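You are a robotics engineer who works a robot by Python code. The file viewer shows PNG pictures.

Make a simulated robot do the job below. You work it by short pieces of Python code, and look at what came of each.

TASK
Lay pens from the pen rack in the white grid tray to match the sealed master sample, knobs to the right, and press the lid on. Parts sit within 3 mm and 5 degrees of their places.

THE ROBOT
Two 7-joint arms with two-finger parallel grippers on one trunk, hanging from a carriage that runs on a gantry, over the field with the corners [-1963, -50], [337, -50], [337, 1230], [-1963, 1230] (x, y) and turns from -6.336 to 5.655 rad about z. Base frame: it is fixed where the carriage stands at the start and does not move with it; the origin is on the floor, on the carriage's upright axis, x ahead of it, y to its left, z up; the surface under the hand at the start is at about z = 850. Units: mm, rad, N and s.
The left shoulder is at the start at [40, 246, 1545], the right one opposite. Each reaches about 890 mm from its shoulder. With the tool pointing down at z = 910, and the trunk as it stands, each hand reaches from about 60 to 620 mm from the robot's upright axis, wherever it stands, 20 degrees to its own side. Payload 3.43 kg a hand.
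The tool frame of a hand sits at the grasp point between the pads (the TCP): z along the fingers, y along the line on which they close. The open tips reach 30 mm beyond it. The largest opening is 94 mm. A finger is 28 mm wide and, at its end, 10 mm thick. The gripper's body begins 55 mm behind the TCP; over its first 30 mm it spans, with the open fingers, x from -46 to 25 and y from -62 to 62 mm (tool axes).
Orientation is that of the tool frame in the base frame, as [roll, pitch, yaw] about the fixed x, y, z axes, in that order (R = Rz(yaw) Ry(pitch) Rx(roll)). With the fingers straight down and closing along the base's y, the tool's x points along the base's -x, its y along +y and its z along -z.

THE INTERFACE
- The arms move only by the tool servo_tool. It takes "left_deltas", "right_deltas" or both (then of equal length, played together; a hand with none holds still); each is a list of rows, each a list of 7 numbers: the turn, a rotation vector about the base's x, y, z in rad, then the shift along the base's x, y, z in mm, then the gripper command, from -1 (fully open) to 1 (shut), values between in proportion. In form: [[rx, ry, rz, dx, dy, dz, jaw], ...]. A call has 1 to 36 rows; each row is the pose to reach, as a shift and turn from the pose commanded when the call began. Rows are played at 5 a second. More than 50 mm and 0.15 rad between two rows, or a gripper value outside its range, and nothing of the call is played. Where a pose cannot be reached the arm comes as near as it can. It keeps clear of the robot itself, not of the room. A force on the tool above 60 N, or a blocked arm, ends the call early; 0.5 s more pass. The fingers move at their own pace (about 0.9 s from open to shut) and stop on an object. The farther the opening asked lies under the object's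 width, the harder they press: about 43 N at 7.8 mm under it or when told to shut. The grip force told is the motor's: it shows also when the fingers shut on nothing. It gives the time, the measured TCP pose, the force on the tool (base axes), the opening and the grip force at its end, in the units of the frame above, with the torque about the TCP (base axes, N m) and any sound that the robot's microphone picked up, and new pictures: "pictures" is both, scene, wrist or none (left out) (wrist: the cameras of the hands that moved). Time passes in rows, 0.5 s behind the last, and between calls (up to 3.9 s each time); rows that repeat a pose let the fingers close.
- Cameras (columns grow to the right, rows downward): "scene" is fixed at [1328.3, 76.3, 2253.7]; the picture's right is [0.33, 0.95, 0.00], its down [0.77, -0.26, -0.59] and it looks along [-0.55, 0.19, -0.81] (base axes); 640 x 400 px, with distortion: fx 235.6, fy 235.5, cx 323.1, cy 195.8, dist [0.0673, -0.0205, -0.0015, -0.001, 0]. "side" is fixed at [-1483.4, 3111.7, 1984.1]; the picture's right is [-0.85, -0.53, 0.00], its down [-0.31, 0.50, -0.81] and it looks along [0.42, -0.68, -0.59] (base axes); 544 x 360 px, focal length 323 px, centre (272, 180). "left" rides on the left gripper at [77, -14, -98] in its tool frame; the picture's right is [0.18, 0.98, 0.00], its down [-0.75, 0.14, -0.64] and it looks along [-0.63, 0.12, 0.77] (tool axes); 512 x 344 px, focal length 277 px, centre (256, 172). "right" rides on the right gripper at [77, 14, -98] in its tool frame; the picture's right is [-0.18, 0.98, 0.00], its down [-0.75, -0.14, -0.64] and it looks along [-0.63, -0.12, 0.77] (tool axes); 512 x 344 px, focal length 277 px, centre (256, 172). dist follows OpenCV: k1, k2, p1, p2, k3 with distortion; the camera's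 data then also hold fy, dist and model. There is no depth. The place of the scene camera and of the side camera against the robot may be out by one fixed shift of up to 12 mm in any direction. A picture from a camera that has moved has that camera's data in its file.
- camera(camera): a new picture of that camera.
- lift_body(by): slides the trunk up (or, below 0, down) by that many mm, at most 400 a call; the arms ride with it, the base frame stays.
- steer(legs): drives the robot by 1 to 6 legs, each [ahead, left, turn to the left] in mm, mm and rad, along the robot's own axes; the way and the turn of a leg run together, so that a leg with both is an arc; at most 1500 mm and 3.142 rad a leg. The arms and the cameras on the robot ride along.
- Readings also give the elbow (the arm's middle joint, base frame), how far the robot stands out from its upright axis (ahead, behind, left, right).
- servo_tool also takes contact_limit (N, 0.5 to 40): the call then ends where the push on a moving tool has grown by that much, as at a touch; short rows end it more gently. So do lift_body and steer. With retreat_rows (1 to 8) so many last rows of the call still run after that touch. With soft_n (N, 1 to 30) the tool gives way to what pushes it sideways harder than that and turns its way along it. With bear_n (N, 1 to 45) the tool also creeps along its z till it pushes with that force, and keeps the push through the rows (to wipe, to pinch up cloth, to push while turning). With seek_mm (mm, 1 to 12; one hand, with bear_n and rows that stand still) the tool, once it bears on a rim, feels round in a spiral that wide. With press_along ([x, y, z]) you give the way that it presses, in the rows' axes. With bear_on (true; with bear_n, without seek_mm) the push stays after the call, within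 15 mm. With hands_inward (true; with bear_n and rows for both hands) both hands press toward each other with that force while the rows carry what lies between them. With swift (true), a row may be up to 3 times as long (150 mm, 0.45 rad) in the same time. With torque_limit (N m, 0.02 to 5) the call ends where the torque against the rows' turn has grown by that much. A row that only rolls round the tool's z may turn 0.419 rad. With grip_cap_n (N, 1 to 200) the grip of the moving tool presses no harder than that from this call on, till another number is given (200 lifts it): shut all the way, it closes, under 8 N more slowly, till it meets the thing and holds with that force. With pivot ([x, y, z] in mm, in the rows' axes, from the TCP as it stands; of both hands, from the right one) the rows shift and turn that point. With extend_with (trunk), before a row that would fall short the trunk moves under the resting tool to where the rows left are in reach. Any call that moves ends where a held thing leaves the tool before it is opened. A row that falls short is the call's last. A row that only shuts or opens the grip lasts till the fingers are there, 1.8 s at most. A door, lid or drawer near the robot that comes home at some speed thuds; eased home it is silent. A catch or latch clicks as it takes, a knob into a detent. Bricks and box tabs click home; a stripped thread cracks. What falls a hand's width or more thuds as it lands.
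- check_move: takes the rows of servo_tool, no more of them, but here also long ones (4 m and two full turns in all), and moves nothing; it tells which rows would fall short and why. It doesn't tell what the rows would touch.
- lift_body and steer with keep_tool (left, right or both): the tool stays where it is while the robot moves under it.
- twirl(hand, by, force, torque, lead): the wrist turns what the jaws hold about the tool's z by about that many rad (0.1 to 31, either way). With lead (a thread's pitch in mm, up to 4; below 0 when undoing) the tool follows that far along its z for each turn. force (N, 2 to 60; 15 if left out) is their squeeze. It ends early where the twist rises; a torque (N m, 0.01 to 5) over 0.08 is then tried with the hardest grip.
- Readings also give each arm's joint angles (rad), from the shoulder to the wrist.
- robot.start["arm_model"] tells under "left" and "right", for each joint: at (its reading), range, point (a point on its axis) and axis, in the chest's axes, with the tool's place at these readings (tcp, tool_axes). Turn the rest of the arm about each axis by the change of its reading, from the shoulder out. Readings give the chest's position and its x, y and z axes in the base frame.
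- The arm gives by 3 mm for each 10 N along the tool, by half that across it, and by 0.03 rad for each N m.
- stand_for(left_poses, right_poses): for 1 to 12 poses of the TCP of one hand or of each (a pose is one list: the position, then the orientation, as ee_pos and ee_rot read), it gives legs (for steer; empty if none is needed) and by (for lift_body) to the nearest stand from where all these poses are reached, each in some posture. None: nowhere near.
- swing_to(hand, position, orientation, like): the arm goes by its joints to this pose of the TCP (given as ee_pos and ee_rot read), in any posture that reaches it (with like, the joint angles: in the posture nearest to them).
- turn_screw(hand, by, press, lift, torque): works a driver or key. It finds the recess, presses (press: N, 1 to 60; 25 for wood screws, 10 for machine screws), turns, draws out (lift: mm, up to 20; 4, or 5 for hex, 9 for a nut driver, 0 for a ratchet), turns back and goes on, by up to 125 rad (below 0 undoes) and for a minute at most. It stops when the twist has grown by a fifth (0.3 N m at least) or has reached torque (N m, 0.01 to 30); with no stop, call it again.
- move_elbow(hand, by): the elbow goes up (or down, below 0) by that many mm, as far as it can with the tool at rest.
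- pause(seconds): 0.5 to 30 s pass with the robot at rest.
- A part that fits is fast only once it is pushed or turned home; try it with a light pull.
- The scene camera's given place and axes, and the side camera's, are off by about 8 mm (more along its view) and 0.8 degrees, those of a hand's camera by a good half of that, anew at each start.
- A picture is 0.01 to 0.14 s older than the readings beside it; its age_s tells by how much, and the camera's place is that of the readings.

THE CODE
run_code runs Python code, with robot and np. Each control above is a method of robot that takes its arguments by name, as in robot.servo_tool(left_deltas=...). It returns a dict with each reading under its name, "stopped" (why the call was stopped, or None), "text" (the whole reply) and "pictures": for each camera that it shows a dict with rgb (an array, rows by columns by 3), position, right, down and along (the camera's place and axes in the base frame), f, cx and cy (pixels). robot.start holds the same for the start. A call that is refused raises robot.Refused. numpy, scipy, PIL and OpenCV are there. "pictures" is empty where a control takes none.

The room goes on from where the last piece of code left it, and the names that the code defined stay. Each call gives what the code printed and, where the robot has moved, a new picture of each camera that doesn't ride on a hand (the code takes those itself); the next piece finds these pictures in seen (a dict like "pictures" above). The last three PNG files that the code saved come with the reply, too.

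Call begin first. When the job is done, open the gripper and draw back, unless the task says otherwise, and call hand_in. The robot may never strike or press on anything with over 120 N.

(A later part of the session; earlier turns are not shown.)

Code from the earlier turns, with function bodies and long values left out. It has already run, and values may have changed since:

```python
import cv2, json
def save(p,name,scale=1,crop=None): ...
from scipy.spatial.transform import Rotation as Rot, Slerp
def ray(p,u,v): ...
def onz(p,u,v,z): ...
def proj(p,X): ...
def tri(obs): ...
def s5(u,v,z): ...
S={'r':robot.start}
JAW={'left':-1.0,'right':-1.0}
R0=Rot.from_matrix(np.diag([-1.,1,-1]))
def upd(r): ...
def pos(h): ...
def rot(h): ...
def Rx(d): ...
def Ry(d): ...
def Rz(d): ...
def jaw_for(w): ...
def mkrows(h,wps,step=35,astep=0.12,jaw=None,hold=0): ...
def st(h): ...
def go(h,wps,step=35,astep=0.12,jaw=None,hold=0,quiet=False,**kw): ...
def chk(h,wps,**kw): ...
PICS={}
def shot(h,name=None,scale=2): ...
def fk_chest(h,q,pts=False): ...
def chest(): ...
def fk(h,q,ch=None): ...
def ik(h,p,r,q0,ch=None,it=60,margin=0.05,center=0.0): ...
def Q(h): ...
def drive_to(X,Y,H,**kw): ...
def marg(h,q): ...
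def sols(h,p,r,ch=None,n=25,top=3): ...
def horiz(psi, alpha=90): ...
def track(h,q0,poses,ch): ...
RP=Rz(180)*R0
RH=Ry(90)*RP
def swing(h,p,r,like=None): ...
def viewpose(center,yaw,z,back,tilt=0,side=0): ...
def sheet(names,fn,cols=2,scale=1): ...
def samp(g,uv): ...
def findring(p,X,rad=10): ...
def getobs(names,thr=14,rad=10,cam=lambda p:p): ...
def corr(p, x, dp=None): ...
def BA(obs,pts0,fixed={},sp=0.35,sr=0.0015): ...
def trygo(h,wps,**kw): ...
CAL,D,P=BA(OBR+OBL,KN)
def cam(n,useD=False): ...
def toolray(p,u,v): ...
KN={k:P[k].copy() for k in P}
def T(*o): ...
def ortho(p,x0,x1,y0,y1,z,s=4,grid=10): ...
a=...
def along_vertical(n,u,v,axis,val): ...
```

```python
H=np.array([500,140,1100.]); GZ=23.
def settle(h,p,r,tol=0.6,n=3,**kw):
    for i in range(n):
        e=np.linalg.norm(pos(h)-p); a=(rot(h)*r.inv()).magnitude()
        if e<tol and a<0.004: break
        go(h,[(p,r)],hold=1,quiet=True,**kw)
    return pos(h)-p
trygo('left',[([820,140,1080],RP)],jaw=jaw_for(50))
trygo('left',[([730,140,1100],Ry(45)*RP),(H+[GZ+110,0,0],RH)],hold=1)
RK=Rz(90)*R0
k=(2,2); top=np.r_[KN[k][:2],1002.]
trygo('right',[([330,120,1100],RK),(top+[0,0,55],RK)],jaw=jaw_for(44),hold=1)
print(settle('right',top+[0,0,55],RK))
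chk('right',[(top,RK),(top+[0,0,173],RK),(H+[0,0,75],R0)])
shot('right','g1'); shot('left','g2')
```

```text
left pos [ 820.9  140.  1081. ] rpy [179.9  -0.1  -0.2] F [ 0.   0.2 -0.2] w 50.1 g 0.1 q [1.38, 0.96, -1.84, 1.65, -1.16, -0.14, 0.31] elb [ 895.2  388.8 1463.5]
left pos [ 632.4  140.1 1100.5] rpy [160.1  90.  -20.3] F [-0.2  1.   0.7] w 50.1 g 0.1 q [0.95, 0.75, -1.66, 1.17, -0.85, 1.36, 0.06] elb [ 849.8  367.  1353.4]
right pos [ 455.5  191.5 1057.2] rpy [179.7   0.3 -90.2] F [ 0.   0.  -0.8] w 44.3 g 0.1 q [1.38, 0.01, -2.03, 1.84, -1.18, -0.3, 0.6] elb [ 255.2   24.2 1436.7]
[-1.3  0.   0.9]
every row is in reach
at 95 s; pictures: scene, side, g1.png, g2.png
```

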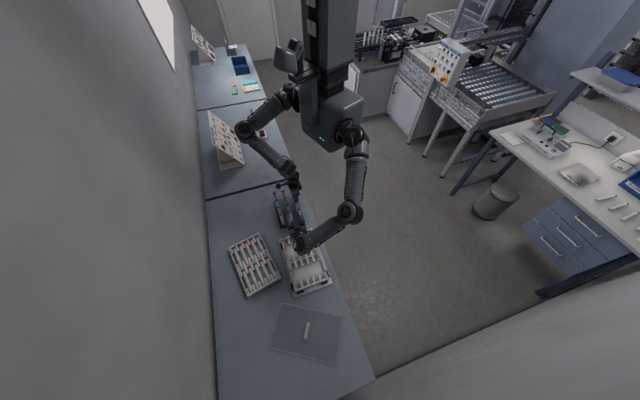

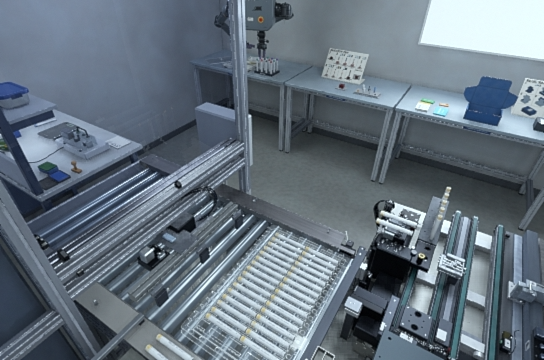

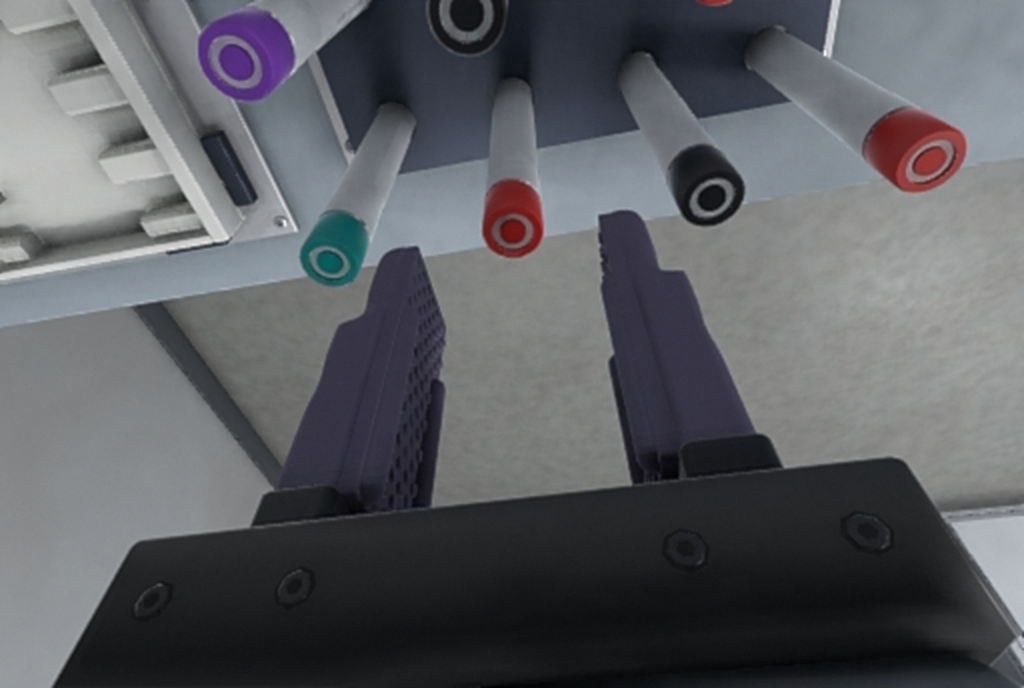

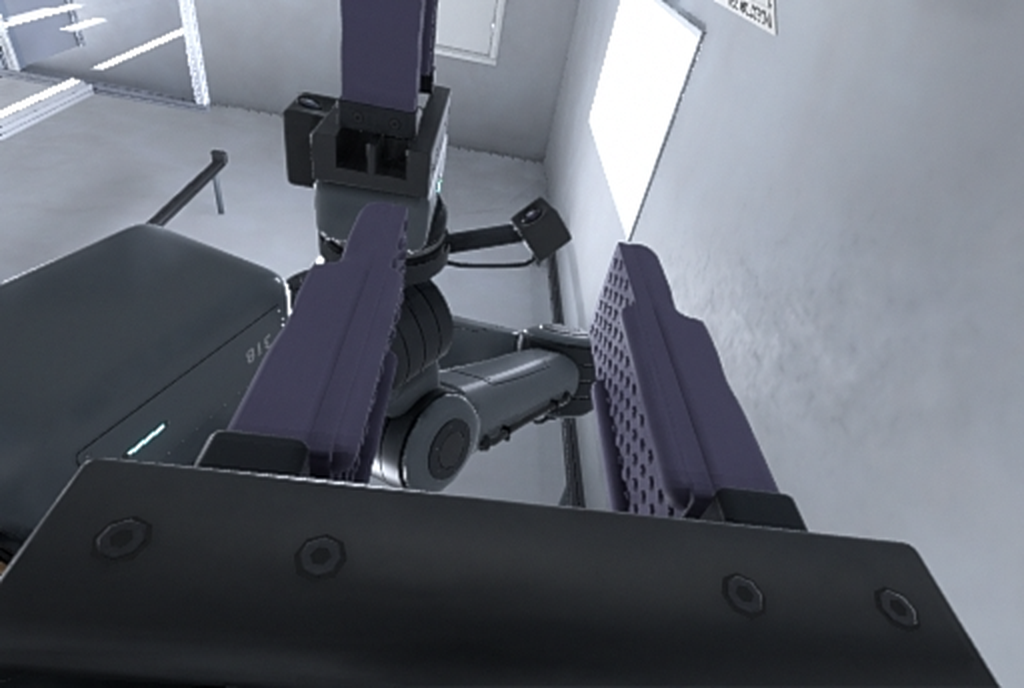

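```python
A=[]
for i in range(8):
    r=upd(robot.servo_tool(right_deltas=[[0,0,0,0,0,0,JAW['right']]],left_deltas=[[0,0,0,0,0,0,JAW['left']]]))
    A.append(np.r_[pos('right'),pos('left'),np.degrees((rot('right')*RK.inv()).as_rotvec())*10,np.degrees((rot('left')*RH.inv()).as_rotvec())*10])
print(np.array(A))
A=[]
for i in range(6):
    d=10*(-1)**i
    r=upd(robot.servo_tool(right_deltas=[[0,0,0,0,0,d,JAW['right']]]*2,left_deltas=[[0,0,0,d,0,0,JAW['left']]]*2))
    A.append(np.r_[pos('right'),pos('left'),np.degrees((rot('right')*RK.inv()).as_rotvec())*10,np.degrees((rot('left')*RH.inv()).as_rotvec())*10,fk('right',Q('right'))[0],fk('left',Q('left'))[0]])
print(np.array(A))
```

```text
[[ 454.5  193.4 1058.   632.5  139.2 1099.6   -0.    -0.9   -0.7   -0.    -1.    -3.8]
 [ 454.5  193.4 1058.   632.5  139.1 1099.6   -0.    -0.9   -0.7   -0.    -0.5   -3.7]
 [ 454.5  193.4 1058.   632.5  139.2 1099.6   -0.    -0.9   -0.7   -0.    -2.2   -3.1]
 [ 454.5  193.4 1058.   632.5  139.2 1099.6   -0.    -0.9   -0.7   -0.    -2.2   -3.1]
 [ 454.4  193.4 1058.   632.5  139.1 1099.6   -0.    -0.9   -0.7   -0.    -1.    -1.4]
 [ 454.5  193.4 1058.   632.5  139.2 1099.6   -0.    -0.9   -0.7   -0.    -1.    -0.8]
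 [ 454.5  193.4 1058.   632.5  139.1 1099.6   -0.    -0.9   -0.7   -0.    -1.6   -2. ]
 [ 454.5  193.4 1058.   632.5  139.2 1099.6   -0.    -0.9   -0.7   -0.    -0.5   -3.7]]
[[ 455.1  193.9 1067.5  642.8  140.2 1100.4   -0.    -0.9   -0.7    0.4   -1.    -3.2  454.6  193.9 1066.7  642.   140.3 1099.1]
 [ 455.   193.1 1056.4  633.8  139.2 1100.7   -0.    -0.9   -0.7   -0.2   -1.6   -2.5  455.2  194.6 1056.2  633.4  140.3 1099.4]
 [ 456.3  193.9 1067.4  643.2  140.  1100.2   -0.    -0.9   -0.7    0.4   -1.5   -2.6  454.8  194.5 1067.   643.1  139.2 1099.5]
 [ 456.   194.1 1057.3  633.1  139.5 1099.6   -0.    -0.9   -0.7   -0.1   -0.4   -0.8  454.9  194.4 1056.4  632.9  139.8 1099.7]
 [ 454.9  193.2 1065.   644.1  140.9 1099.7   -0.    -0.9   -0.7   -0.     0.1   -3.8  454.   193.8 1065.8  642.9  140.1 1099.1]
 [ 455.3  193.5 1054.8  631.8  140.2 1098.9   -0.    -0.9   -0.7   -0.1   -0.5   -3.1  454.3  193.3 1054.6  631.7  139.4 1099.1]]
at 102 s; pictures: scene, side
```

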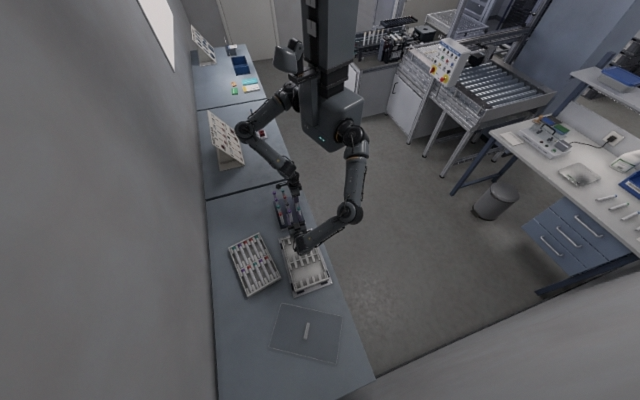

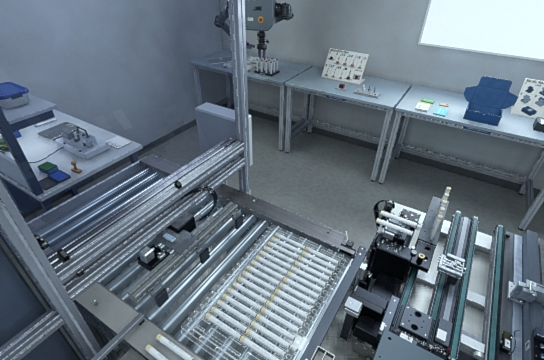

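```python
def grip(h,w,**kw):
    j=1.0 if w is None else jaw_for(w); JAW[h]=j
    r=upd(robot.servo_tool(**{h+'_deltas':[[0,0,0,0,0,0,j]]*3},**kw))
    if r['stopped']: print('STOPPED',r['stopped'])
    print(h,'grip w',r[h+'_width'],'g',r[h+'_grasp_force'],'F',r[h+'_ft_force'],'pos',pos(h)); return r
def extra(r):
    ks=[l for l in r['text'].split('\n') if not any(l.startswith(s) for s in('clock','left_','right_','trunk travel','robot x','stands out','chest ','left joints','right joints'))]
    if ks: print('   >>',ks)
go('left',[(H+[GZ+150,0,0],RH)],quiet=True)
r=go('right',[(top,RK)],step=15,hold=1,contact_limit=6); extra(r)
r=grip('right',None,grip_cap_n=20); extra(r)
shot('right','g1')
r=go('right',[(pos('right')+[0,0,45],None)],step=8,hold=1,contact_limit=12); extra(r)
shot('right','g2')
```

```text
right pos [ 456.5  193.3 1003. ] rpy [-179.8    0.   -90.1] F [-0.1  0.4  0.5] w 44.3 g 0.0 q [1.29, -0.02, -2.11, 1.71, -1.08, -0.35, 0.5] elb [ 259.6   36.1 1403.7]
right grip w 18.0 g 17.1 F [0.0, 0.0, 0.5] pos [ 456.1  193.5 1002.8]
right pos [ 455.7  194.3 1048.3] rpy [-179.9   -0.1  -90.1] F [ 0.1 -0.5  0.1] w 18.0 g 16.9 q [1.36, 0.01, -2.04, 1.82, -1.16, -0.32, 0.58] elb [ 254.4   24.2 1429.5]
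at 110 s; pictures: scene, side, g1.png, g2.png
```

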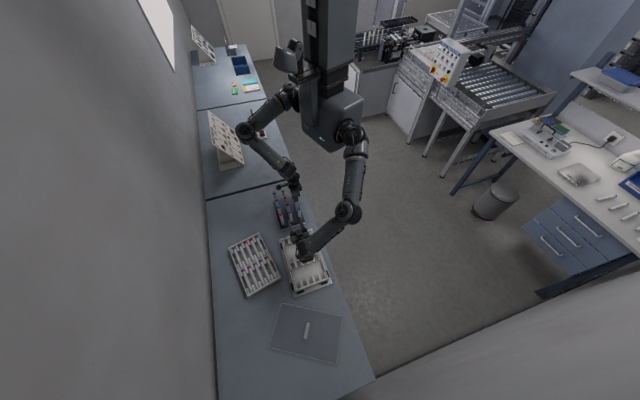

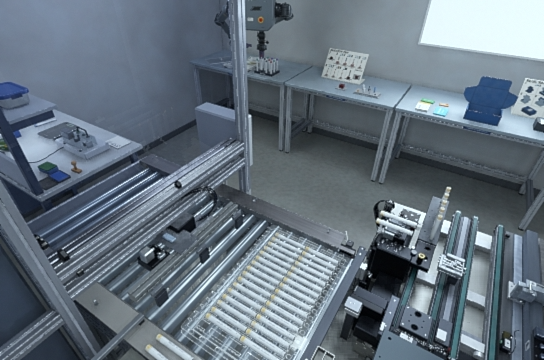

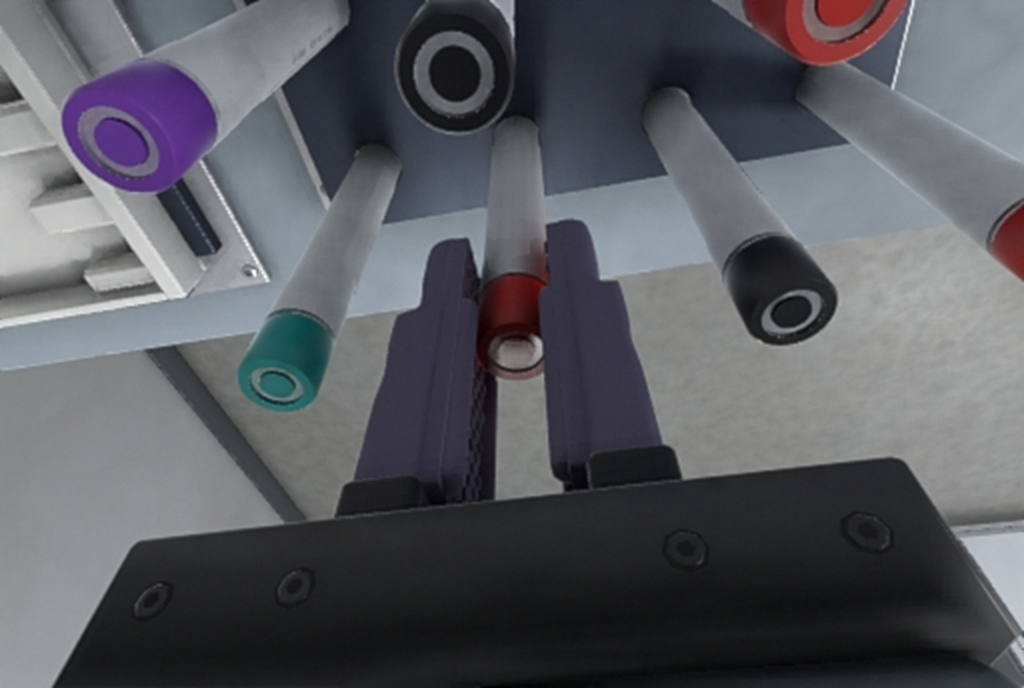

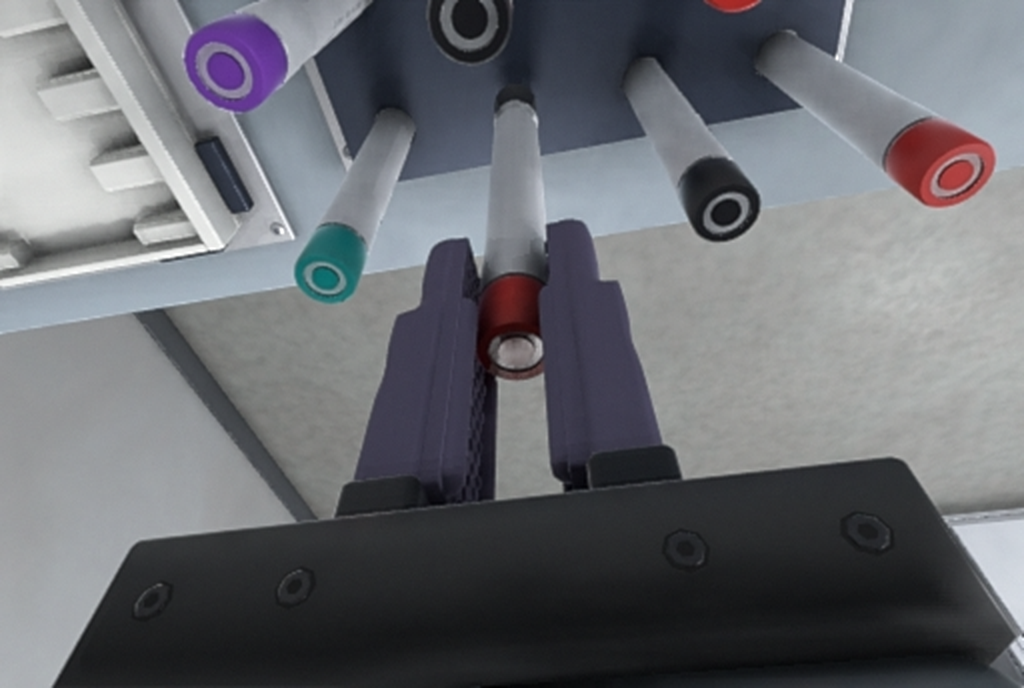

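```python
r=go('right',[(np.r_[top[:2],1175],RK),(H+[0,0,75],R0)],hold=1); extra(r)
print(settle('right',H+[0,0,75],R0,tol=1.0))
r=go('left',[(H+[GZ+45,0,0],RH)],hold=1); extra(r)
shot('left','g1'); shot('right','g2')
```

```text
right pos [ 499.3  139.3 1175.2] rpy [ 179.9    0.2 -180. ] F [ 0.6 -0.1 -0.5] w 18.0 g 16.7 q [1.69, 0.0, -1.93, 1.83, -1.19, 0.02, 2.17] elb [ 260.9   20.5 1547.4]
[ 0.6  0.2 -0.3]
left pos [ 566.2  140.3 1100. ] rpy [-129.5   90.    50.8] F [ 0.  -0.3  0.3] w 50.1 g 0.0 q [0.79, 0.73, -1.46, 1.31, -0.83, 1.15, 0.14] elb [ 837.1  385.1 1326.8]
at 116 s; pictures: scene, side, g1.png, g2.png
```

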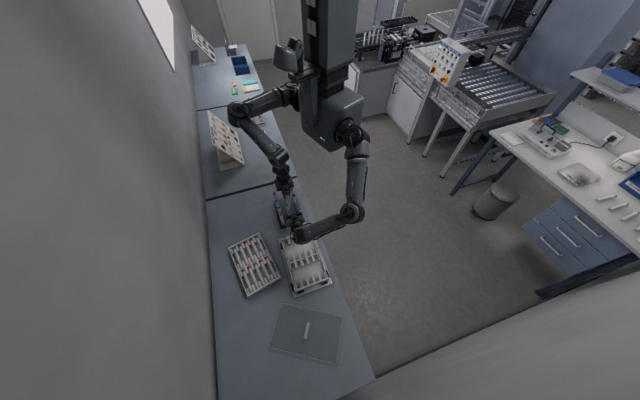

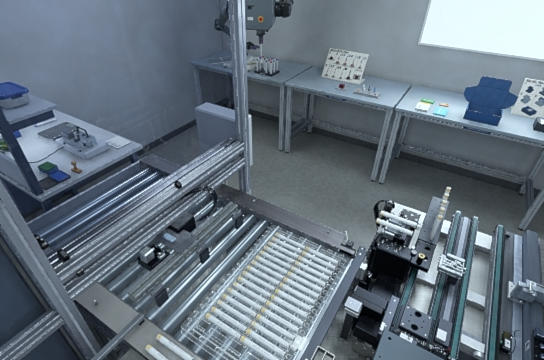

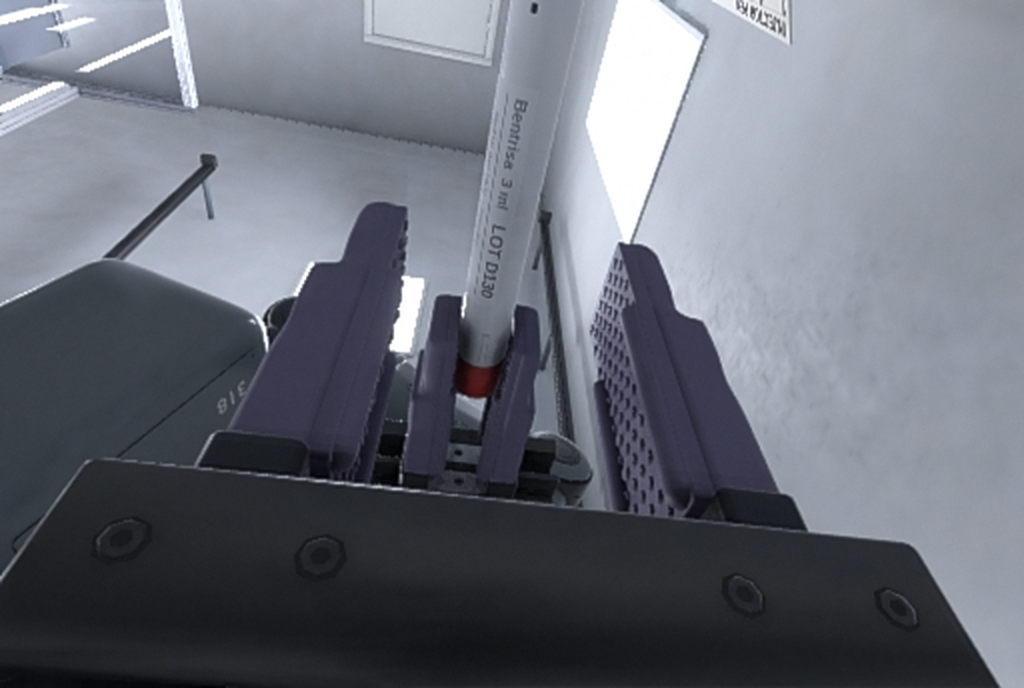

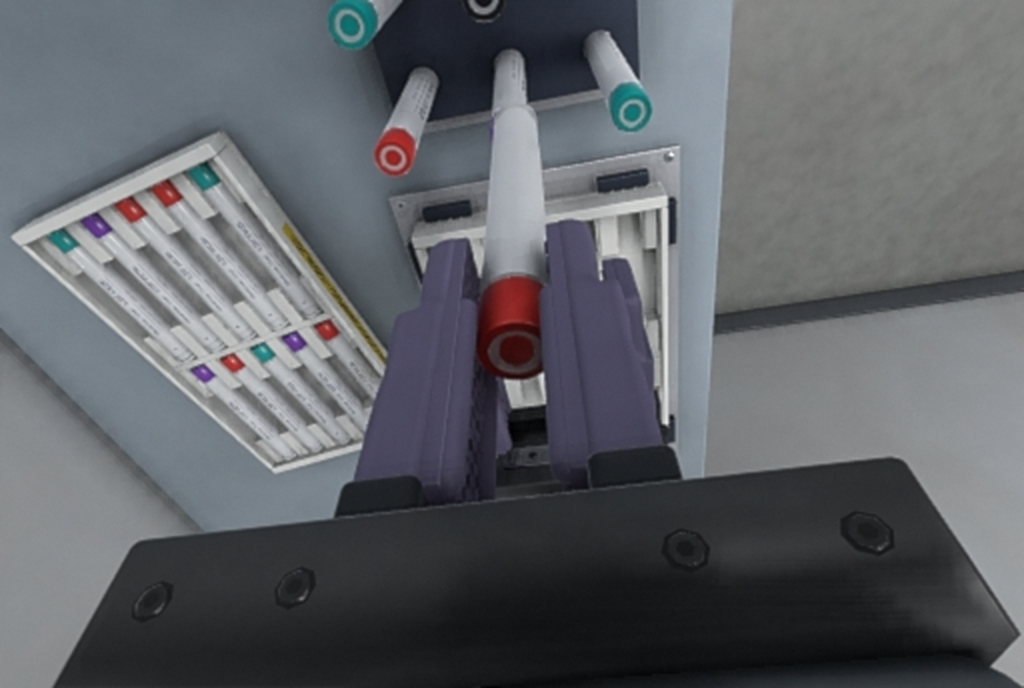

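```python
def est(h):
    return 0.6*pos(h)+0.4*fk(h,Q(h))[0]
go('left',[(H+[GZ+45,0,-35],RH)],hold=2)
p=shot('left','g3')
def ortho_plane(p,O,U,V,u0,u1,v0,v1,s=6,grid=5):
    us=np.arange(u0,u1,1/s)+.5/s; vs=np.arange(v0,v1,1/s)+.5/s
    A,B=np.meshgrid(us,vs); X=np.array(O)+A.reshape(-1,1)*np.array(U)+B.reshape(-1,1)*np.array(V)
    uv=proj(p,X).reshape(*A.shape,2).astype(np.float32)-.5
    im=cv2.remap(p['rgb'],uv[...,0],uv[...,1],cv2.INTER_CUBIC)
    if grid:
        for x in range(int(np.ceil(u0/grid)*grid),int(u1),grid):
            u=int((x-u0)*s); cv2.line(im,(u,0),(u,8),(255,255,0),1)
            if x%(2*grid)==0: cv2.putText(im,str(x),(u-10,22),0,0.4,(255,255,0),1)
        for y in range(int(np.ceil(v0/grid)*grid),int(v1),grid):
            v=int((y-v0)*s); cv2.line(im,(0,v),(8,v),(255,255,0),1)
            if y%(2*grid)==0: cv2.putText(im,str(y),(10,v+4),0,0.4,(255,255,0),1)
    return im
c0=pos('right')+[0,0,-75.8]; print(c0)
ims=[ortho_plane(cam(n),c0+[dx,0,0],[0,0,1],[0,1,0],-90,90,-20,20) for n in('g1','g3') for dx in(0,9)]
save(np.vstack(ims),'o1.png')
```

```text
left pos [ 568.8  139.7 1065. ] rpy [  73.3   89.6 -107.1] F [-0.6 -0.1  0.1] w 50.1 g 0.1 q [0.82, 0.64, -1.58, 1.14, -0.81, 1.25, 0.06] elb [ 817.8  361.9 1319. ]
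[ 500.6  140.2 1098.9]
at 117 s; pictures: scene, side, g3.png, o1.png
```

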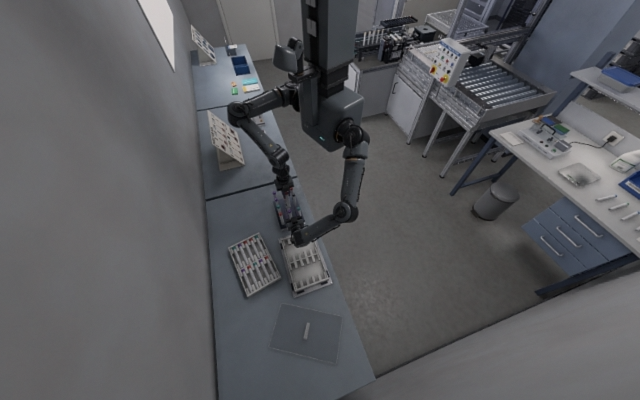

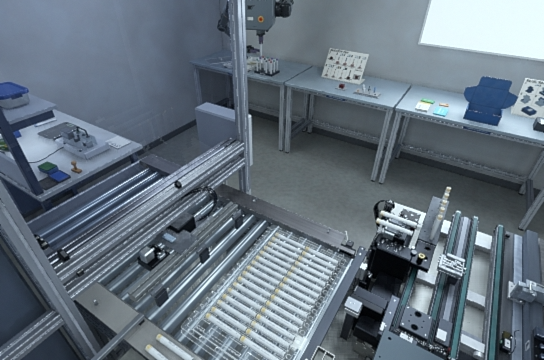

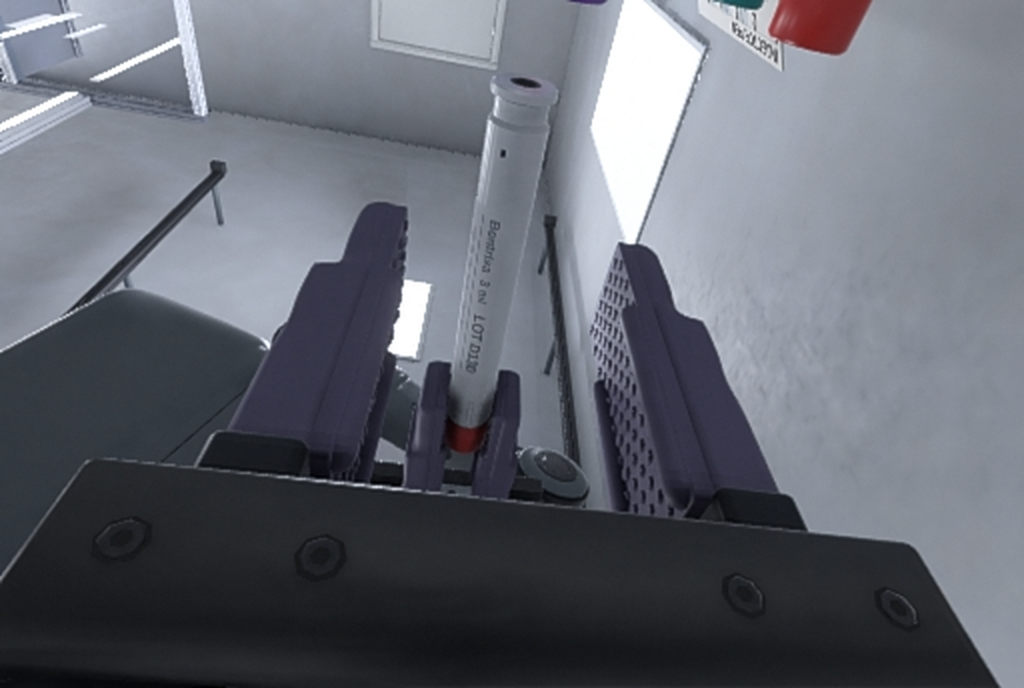

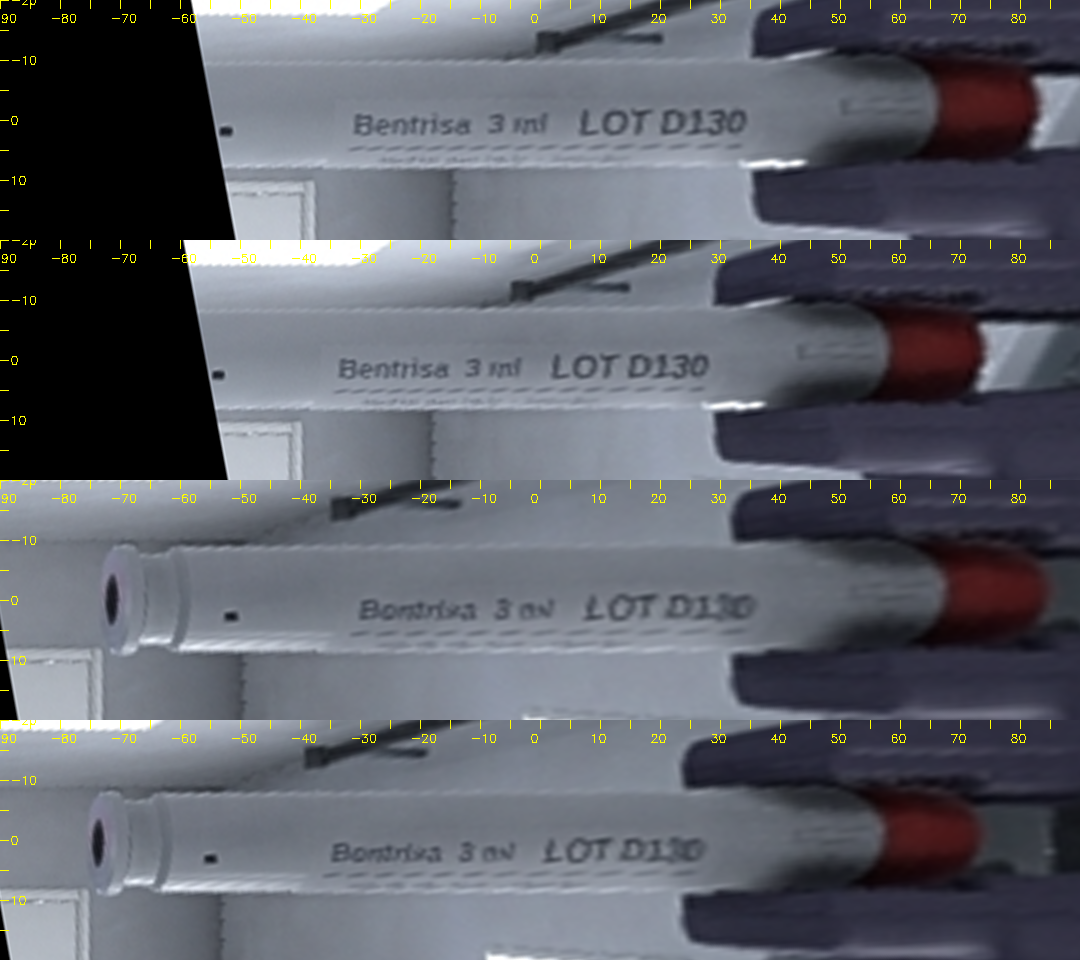

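```python
pc=np.array([500.3,139.8,1100.6])
go('left',[(pc+[GZ+45,0,0],RH)],quiet=True)
r=go('left',[(pc+[GZ,0,0],RH)],step=15,hold=1,contact_limit=6); extra(r)
print(settle('left',pc+[GZ,0,0],RH,tol=0.9,n=2))
r=grip('left',None,grip_cap_n=25); extra(r); st('right')
shot('left','g1')
if r['left_width']>15 and r['left_grasp_force']>10:
    r=grip('right',44); extra(r)
    r=go('left',[(pc+[GZ+70,0,0],RH)],step=15,hold=1); extra(r)
    shot('left','g2')
```

```text
left pos [ 524.1  140.3 1100.9] rpy [-83.   89.9  97.2] F [ 0.1  0.2 -0.4] w 50.1 g 0.0 q [0.72, 0.7, -1.38, 1.38, -0.8, 1.04, 0.19] elb [ 825.1  390.2 1311.4]
[ 1.1 -0.5 -1.1]
left grip w 17.2 g 24.7 F [0.1, 0.1, -1.2] pos [ 524.5  139.4 1099.4]
right pos [ 500.5  140.2 1174.6] rpy [ 179.9    0.2 -179.9] F [-0.3 -0.9 -0.4] w 18.0 g 16.9 q [1.69, -0.0, -1.93, 1.83, -1.19, 0.02, 2.17] elb [ 263.4   19.2 1547.3]
right grip w 44.0 g 0.0 F [0.2, 0.0, 0.1] pos [ 500.5  140.2 1174.6]
left pos [ 593.9  141.2 1100.2] rpy [-80.2  89.9 100.3] F [-0.1  0.2 -0.7] w 17.2 g 24.9 q [0.84, 0.74, -1.52, 1.25, -0.87, 1.22, 0.09] elb [ 843.2  377.9 1336.2]
at 126 s; pictures: scene, side, g1.png, g2.png
```

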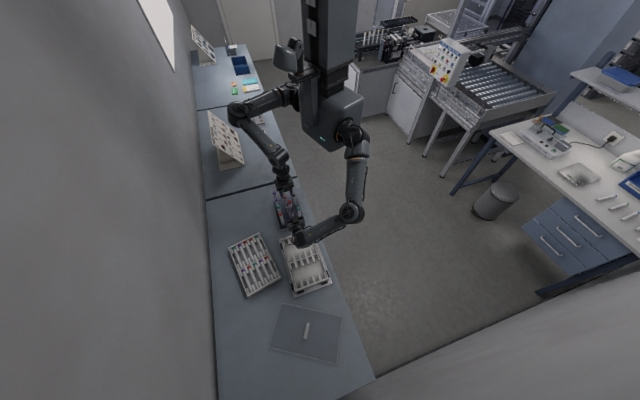

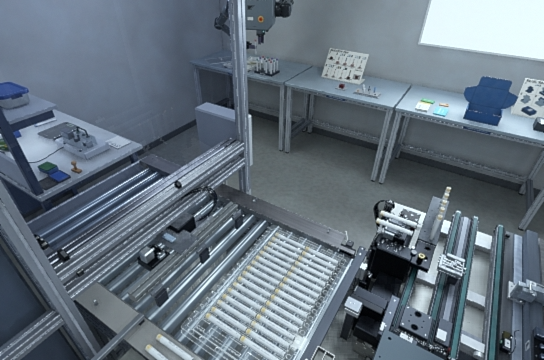

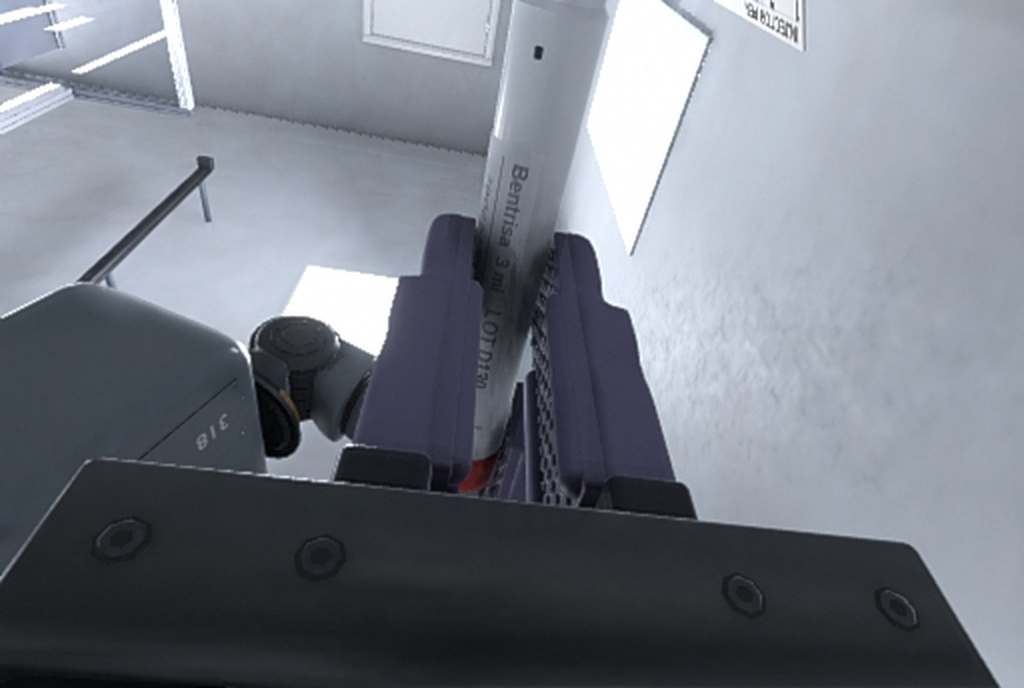

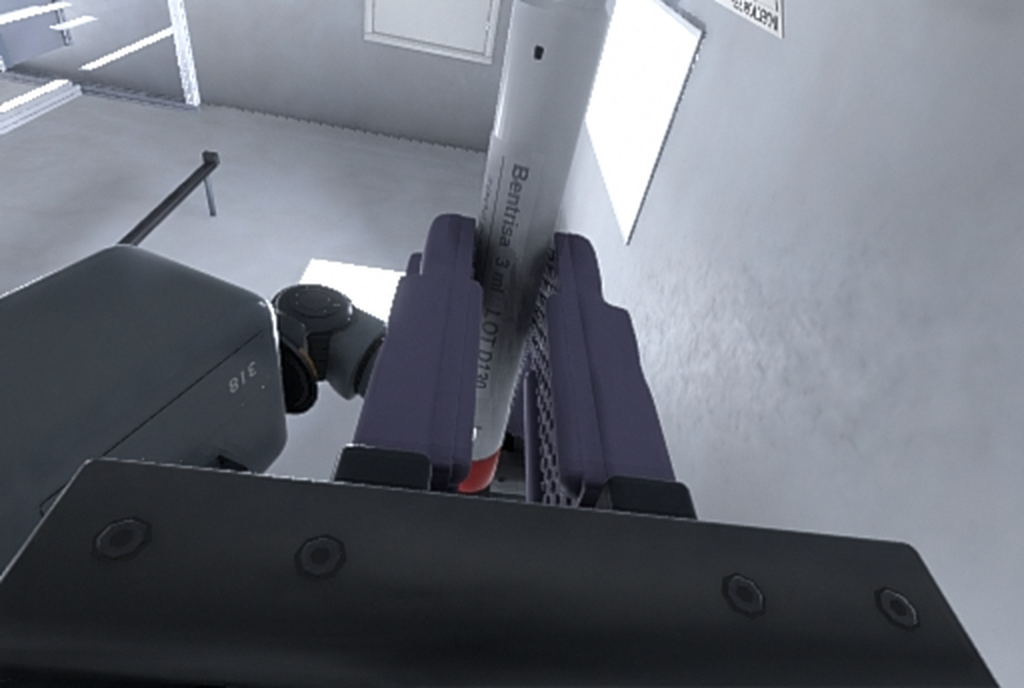

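```python
def dot_tool(p):
    g=p['rgb'].astype(float).mean(2)
    sub=g[8:50,255:290]; b=cv2.GaussianBlur(sub,(0,0),1.0); v,u=np.unravel_index(b.argmin(),b.shape)
    w=np.clip(np.median(sub)*0.75-sub,0,None); m=np.zeros_like(w); m[max(v-5,0):v+6,max(u-4,0):u+5]=1; w*=m
    vv,uu=np.mgrid[:w.shape[0],:w.shape[1]]; uc=(w*uu).sum()/w.sum()+255.5; vc=(w*vv).sum()/w.sum()+8.5
    o,d=toolray(p,uc,vc); return o+d*(GZ+1-8.6-o[2])/d[2],(round(uc,1),round(vc,1))
print(dot_tool(PICS['g2']))
SX={'A':706.0,'B':865.1}; SY=[63.3,99.2,135.1,171.0,207.0]
sl=np.array([SX['A'],SY[2],865.])
r=trygo('left',[([660,140,1090],Ry(45)*RP),([706,138,1040],RP),(sl+[0,0,GZ+45],RP)],hold=1); extra(r)
print(settle('left',sl+[0,0,GZ+45],RP,tol=0.9,n=2))
p=shot('left','g1'); print(dot_tool(p))
```

```text
(array([54.4, -3.4, 15.4]), (np.float64(269.4), np.float64(26.3)))
left pos [704.6 133.4 932.6] rpy [-179.8   -0.1   -0.1] F [-0.2 -0.5  0.3] w 17.2 g 24.2 q [1.03, 0.65, -1.79, 1.42, -0.96, -0.34, 0.35] elb [ 830.7  330.9 1365.1]
[0.  2.9 0.4]
(array([55. , -1.1, 15.4]), (np.float64(269.5), np.float64(26.4)))
at 132 s; pictures: scene, side, g1.png
```

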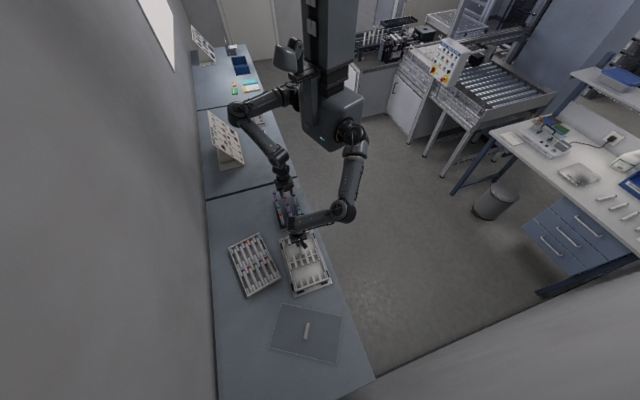

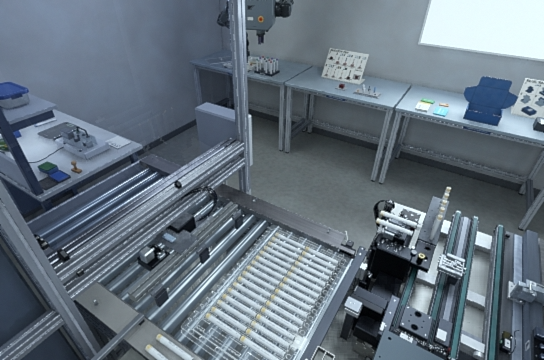

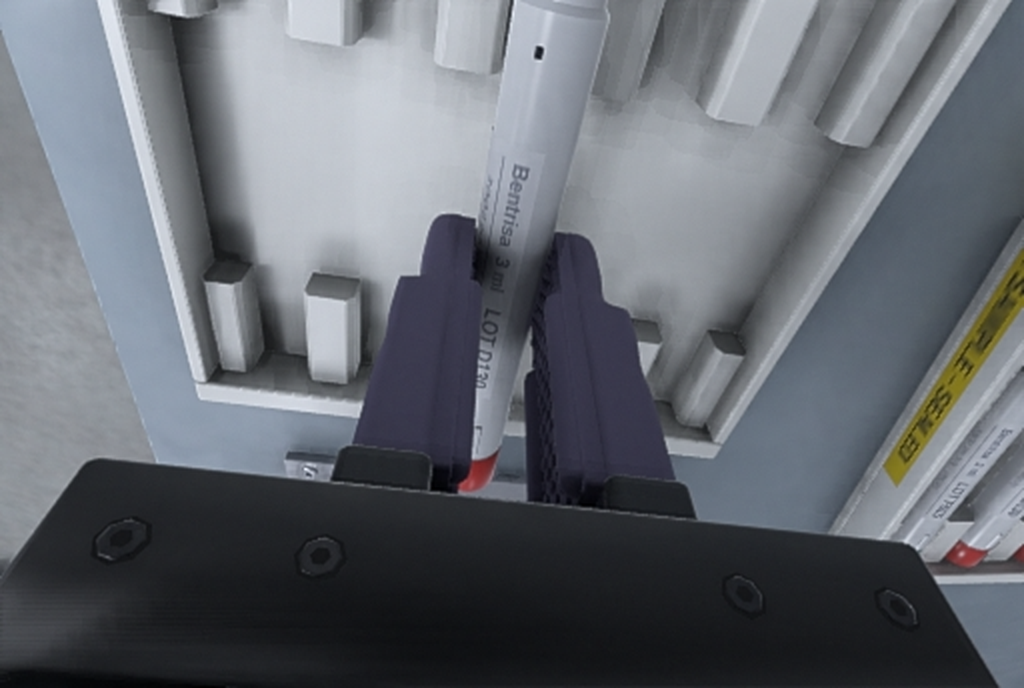

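```python
for h in('left','right'):
    A=[];B=[]
    for n,p in PICS.items():
        if p.get('hand')==h:
            Ri=p['rot'].inv(); A.append(Ri.apply(p['position']-p['tcp'])); B.append(Ri*Rot.from_matrix(np.array([p['right'],p['down'],p['along']]).T))
            print(h,n,A[-1],np.round(np.degrees((B[-1]*B[0].inv()).as_rotvec()),2).tolist())
r=upd(robot.pause(seconds=0.5)); st('left'); print(fk('left',Q('left'))[0])
p=shot('left','g4'); print(p['position'],PICS['g1']['position'])
save(np.hstack([ortho(cam('g4'),620,790,30,240,868,3),ortho(cam('e2'),620,790,30,240,868,3)]),'o3.png')
```

```text
left d1 [ 77.8 -13.2 -97.9] [0.0, 0.0, 0.0]
left d2 [ 76.  -14.3 -98.4] [-0.08, -0.13, -0.07]
left d3 [ 77.8 -15.9 -97.1] [-0.11, 0.02, 0.02]
left d4 [ 76.8 -16.  -98.2] [-0.03, -0.21, -0.04]
left d5 [ 77.6 -14.  -97.9] [-0.09, -0.1, 0.02]
left d6 [ 76.6 -14.4 -97.3] [-0.18, -0.22, 0.03]
left d7 [ 75.6 -14.9 -96.7] [-0.05, -0.14, -0.14]
left e1 [ 77.6 -13.7 -99.5] [-0.1, 0.02, 0.1]
left e2 [ 77.7 -14.9 -98. ] [-0.17, -0.12, 0.01]
left e3 [ 77.5 -14.4 -97.9] [-0.1, -0.07, -0.05]
left f1 [ 76.2 -14.6 -97.1] [-0.22, -0.32, 0.03]
left f2 [ 76.8 -13.7 -98.8] [-0.12, 0.02, 0.02]
left f3 [ 76.  -14.3 -98.2] [-0.05, -0.12, 0.05]
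left g1 [ 77.  -12.4 -98.5] [-0.08, -0.06, -0.01]
left g2 [ 76.2 -14.2 -97.4] [0.08, -0.14, 0.0]
left g3 [ 77.9 -14.1 -97.8] [-0.2, -0.09, -0.01]
right a1 [ 76.   14.6 -97.3] [0.0, 0.0, 0.0]
right a2 [ 77.3  14.8 -99.1] [-0.21, 0.13, 0.12]
right a3 [ 77.8  15.  -97.5] [-0.12, 0.15, -0.08]
right m1 [ 76.7  14.8 -97.9] [-0.03, 0.05, 0.03]
right m2 [ 76.1  14.4 -97.8] [-0.26, 0.04, 0.2]
right m3 [ 76.6  15.1 -98. ] [-0.26, 0.16, 0.11]
right t1 [ 77.9  16.3 -98.9] [-0.23, 0.2, 0.03]
right t2 [ 76.   14.4 -97. ] [-0.33, -0.04, 0.07]
right t3 [ 77.8  14.9 -97.5] [-0.24, 0.21, 0.03]
right t4 [ 76.3  13.4 -99.2] [-0.2, 0.11, -0.0]
right c1 [ 77.7  13.9 -99. ] [-0.12, 0.14, 0.18]
right c2 [ 75.9  14.9 -99. ] [-0.1, 0.18, 0.15]
right c3 [ 76.7  14.1 -95.8] [-0.02, 0.03, -0.09]
right c4 [ 77.2  13.4 -98.3] [-0.27, 0.12, 0.02]
right c5 [ 77.8  12.8 -97.3] [-0.26, 0.02, 0.09]
right c6 [ 77.   14.2 -96.7] [-0.21, -0.05, -0.04]
left pos [705.9 137.8 933.3] rpy [179.7  -0.1  -0.1] F [-0.3 -0.6 -0.4] w 17.2 g 24.9 q [1.02, 0.66, -1.78, 1.43, -0.95, -0.35, 0.35] elb [ 834.7  337.7 1362.4]
[704.5 134.8 934.6]
[ 782.8  150.5 1031.9] [ 782.9  150.7 1031.9]
at 132 s; pictures: scene, side, g4.png, o3.png
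```

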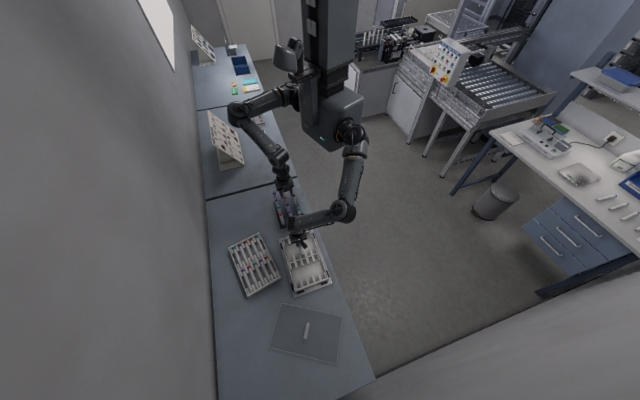

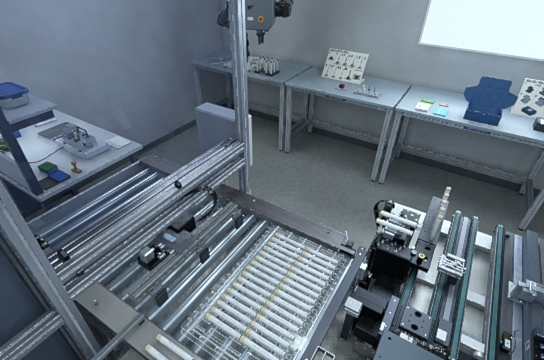

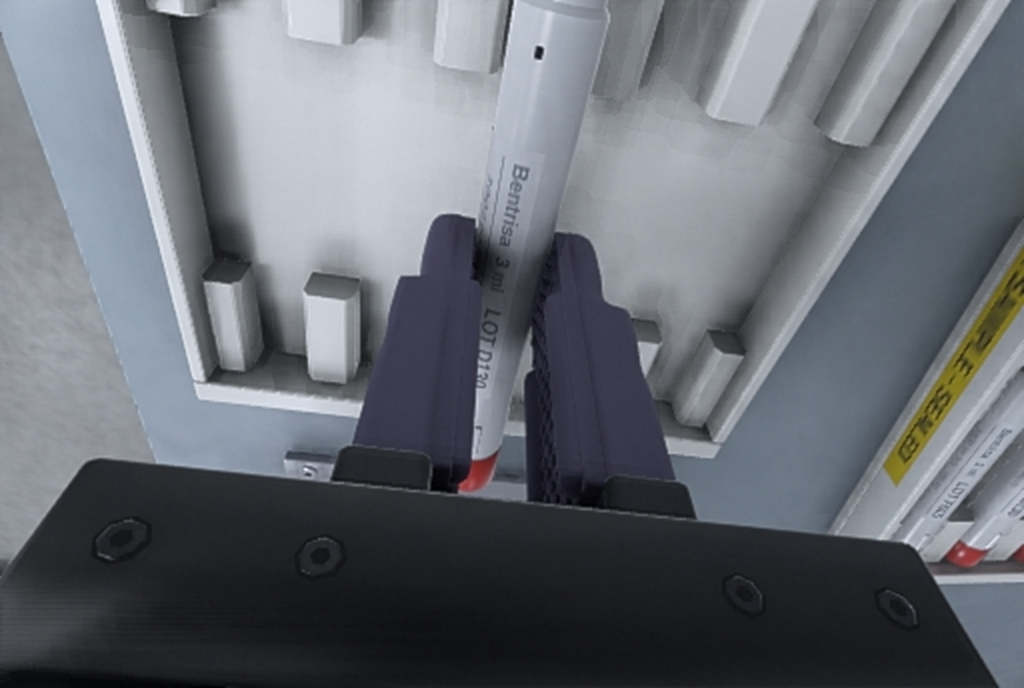

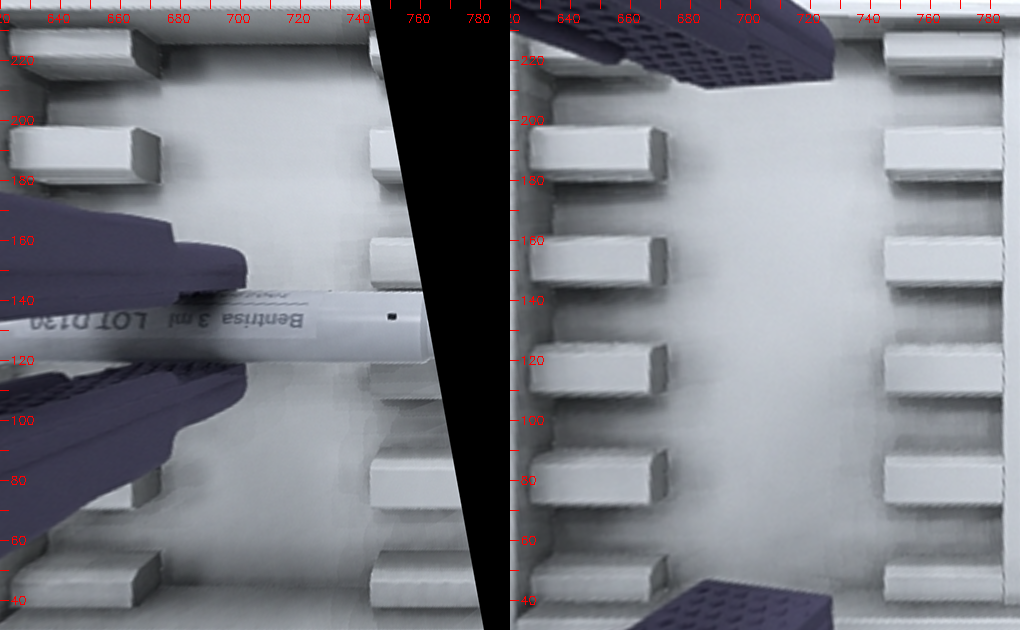

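```python
MOUNT={}
for h in('left','right'):
    ps=[p for p in PICS.values() if p.get('hand')==h]
    MOUNT[h]=(np.array([77,-14 if h=='left' else 14,-98.]),Rot.concatenate([p['rot'].inv()*Rot.from_matrix(np.array([p['right'],p['down'],p['along']]).T) for p in ps]).mean())
def toolcam(h):
    t,Rc=MOUNT[h]; x=CAL[h]; M=(Rot.from_rotvec(x[3:])*Rc).as_matrix()
    return dict(position=t+x[:3],right=M[:,0],down=M[:,1],along=M[:,2],f=277.4,cx=256.,cy=172.)
def toolray(p,u,v): return ray(toolcam(p['hand']),u,v)
def fuse(p):
    h=p['hand']; t,Rc=MOUNT[h]
    Rt=Rot.from_matrix(np.array([p['right'],p['down'],p['along']]).T)*Rc.inv()
    Rm=Rot.concatenate([Rt,p['rot']]).mean()
    return 0.5*(p['tcp']+p['position']-Rm.apply(t)),Rm
def camf(p):
    p=PICS[p] if isinstance(p,str) else p
    x,Rm=fuse(p); c=toolcam(p['hand']); q=dict(p); q['position']=x+Rm.apply(c['position'])
    for k in('right','down','along'): q[k]=Rm.apply(c[k])
    return q
def here(h,name=None):
    p=shot(h,name); x,Rm=fuse(p)
    S['r'][h+'_ee_pos']=x; S['r'][h+'_ee_rot']=Rm.as_euler('xyz'); return p
def align(h,tp,tr,tol=0.7,n=3):
    for i in range(n+1):
        p=here(h); e=pos(h)-tp; a=(rot(h)*tr.inv()).magnitude()
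        if (np.linalg.norm(e)<tol and a<0.005) or i==n: break
        go(h,[(tp,tr)],hold=1,quiet=True)
    print('  align',h,'err',e,'deg %.2f'%np.degrees(a),'tries',i); return p
import warnings; warnings.filterwarnings('ignore')
d=dot_tool(PICS['g4'])[0]; print(d)
xo=56.3-d[0]
p=here('left')
go('left',[(sl+[xo,0,GZ+30],RP)],hold=1)
p=align('left',sl+[xo,0,GZ+30],RP)
r=go('left',[(sl+[xo,0,GZ+1],RP)],step=4,hold=1,contact_limit=4); extra(r)
p=here('left','g1'); print(pos('left'),dot_tool(p))
```

```text
[55.1 -2.8 15.4]
left pos [706.3 133.7 918.7] rpy [-179.8    0.2   -0.1] F [0.3 0.  1.2] w 17.2 g 24.8 q [1.0, 0.63, -1.79, 1.36, -0.92, -0.33, 0.32] elb [ 826.3  331.4 1355.5]
  align left err [-0.3 -1.5 -0.4] deg 0.41 tries 3
STOPPED: stopped in row 7 (left hand): the force on the tool changed by as much as was asked; the commanded pose now lies on the row's line, as far along as the tool got
left pos [709.  135.4 897.3] rpy [-179.9    0.1   -0.2] F [-0.5  0.3 -0.1] w 17.2 g 24.5 q [0.97, 0.6, -1.8, 1.3, -0.88, -0.32, 0.28] elb [ 816.8  330.  1343.2]
   >> ["stopped in row 7 (left hand): the force on the tool changed by as much as was asked; the commanded pose now lies on the row's line, as far along as the tool got"]
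[708.7 135.6 898.1] (array([55.2, -2.8, 15.4]), (np.float64(269.5), np.float64(26.1)))
at 137 s; pictures: scene, side, g1.png
```

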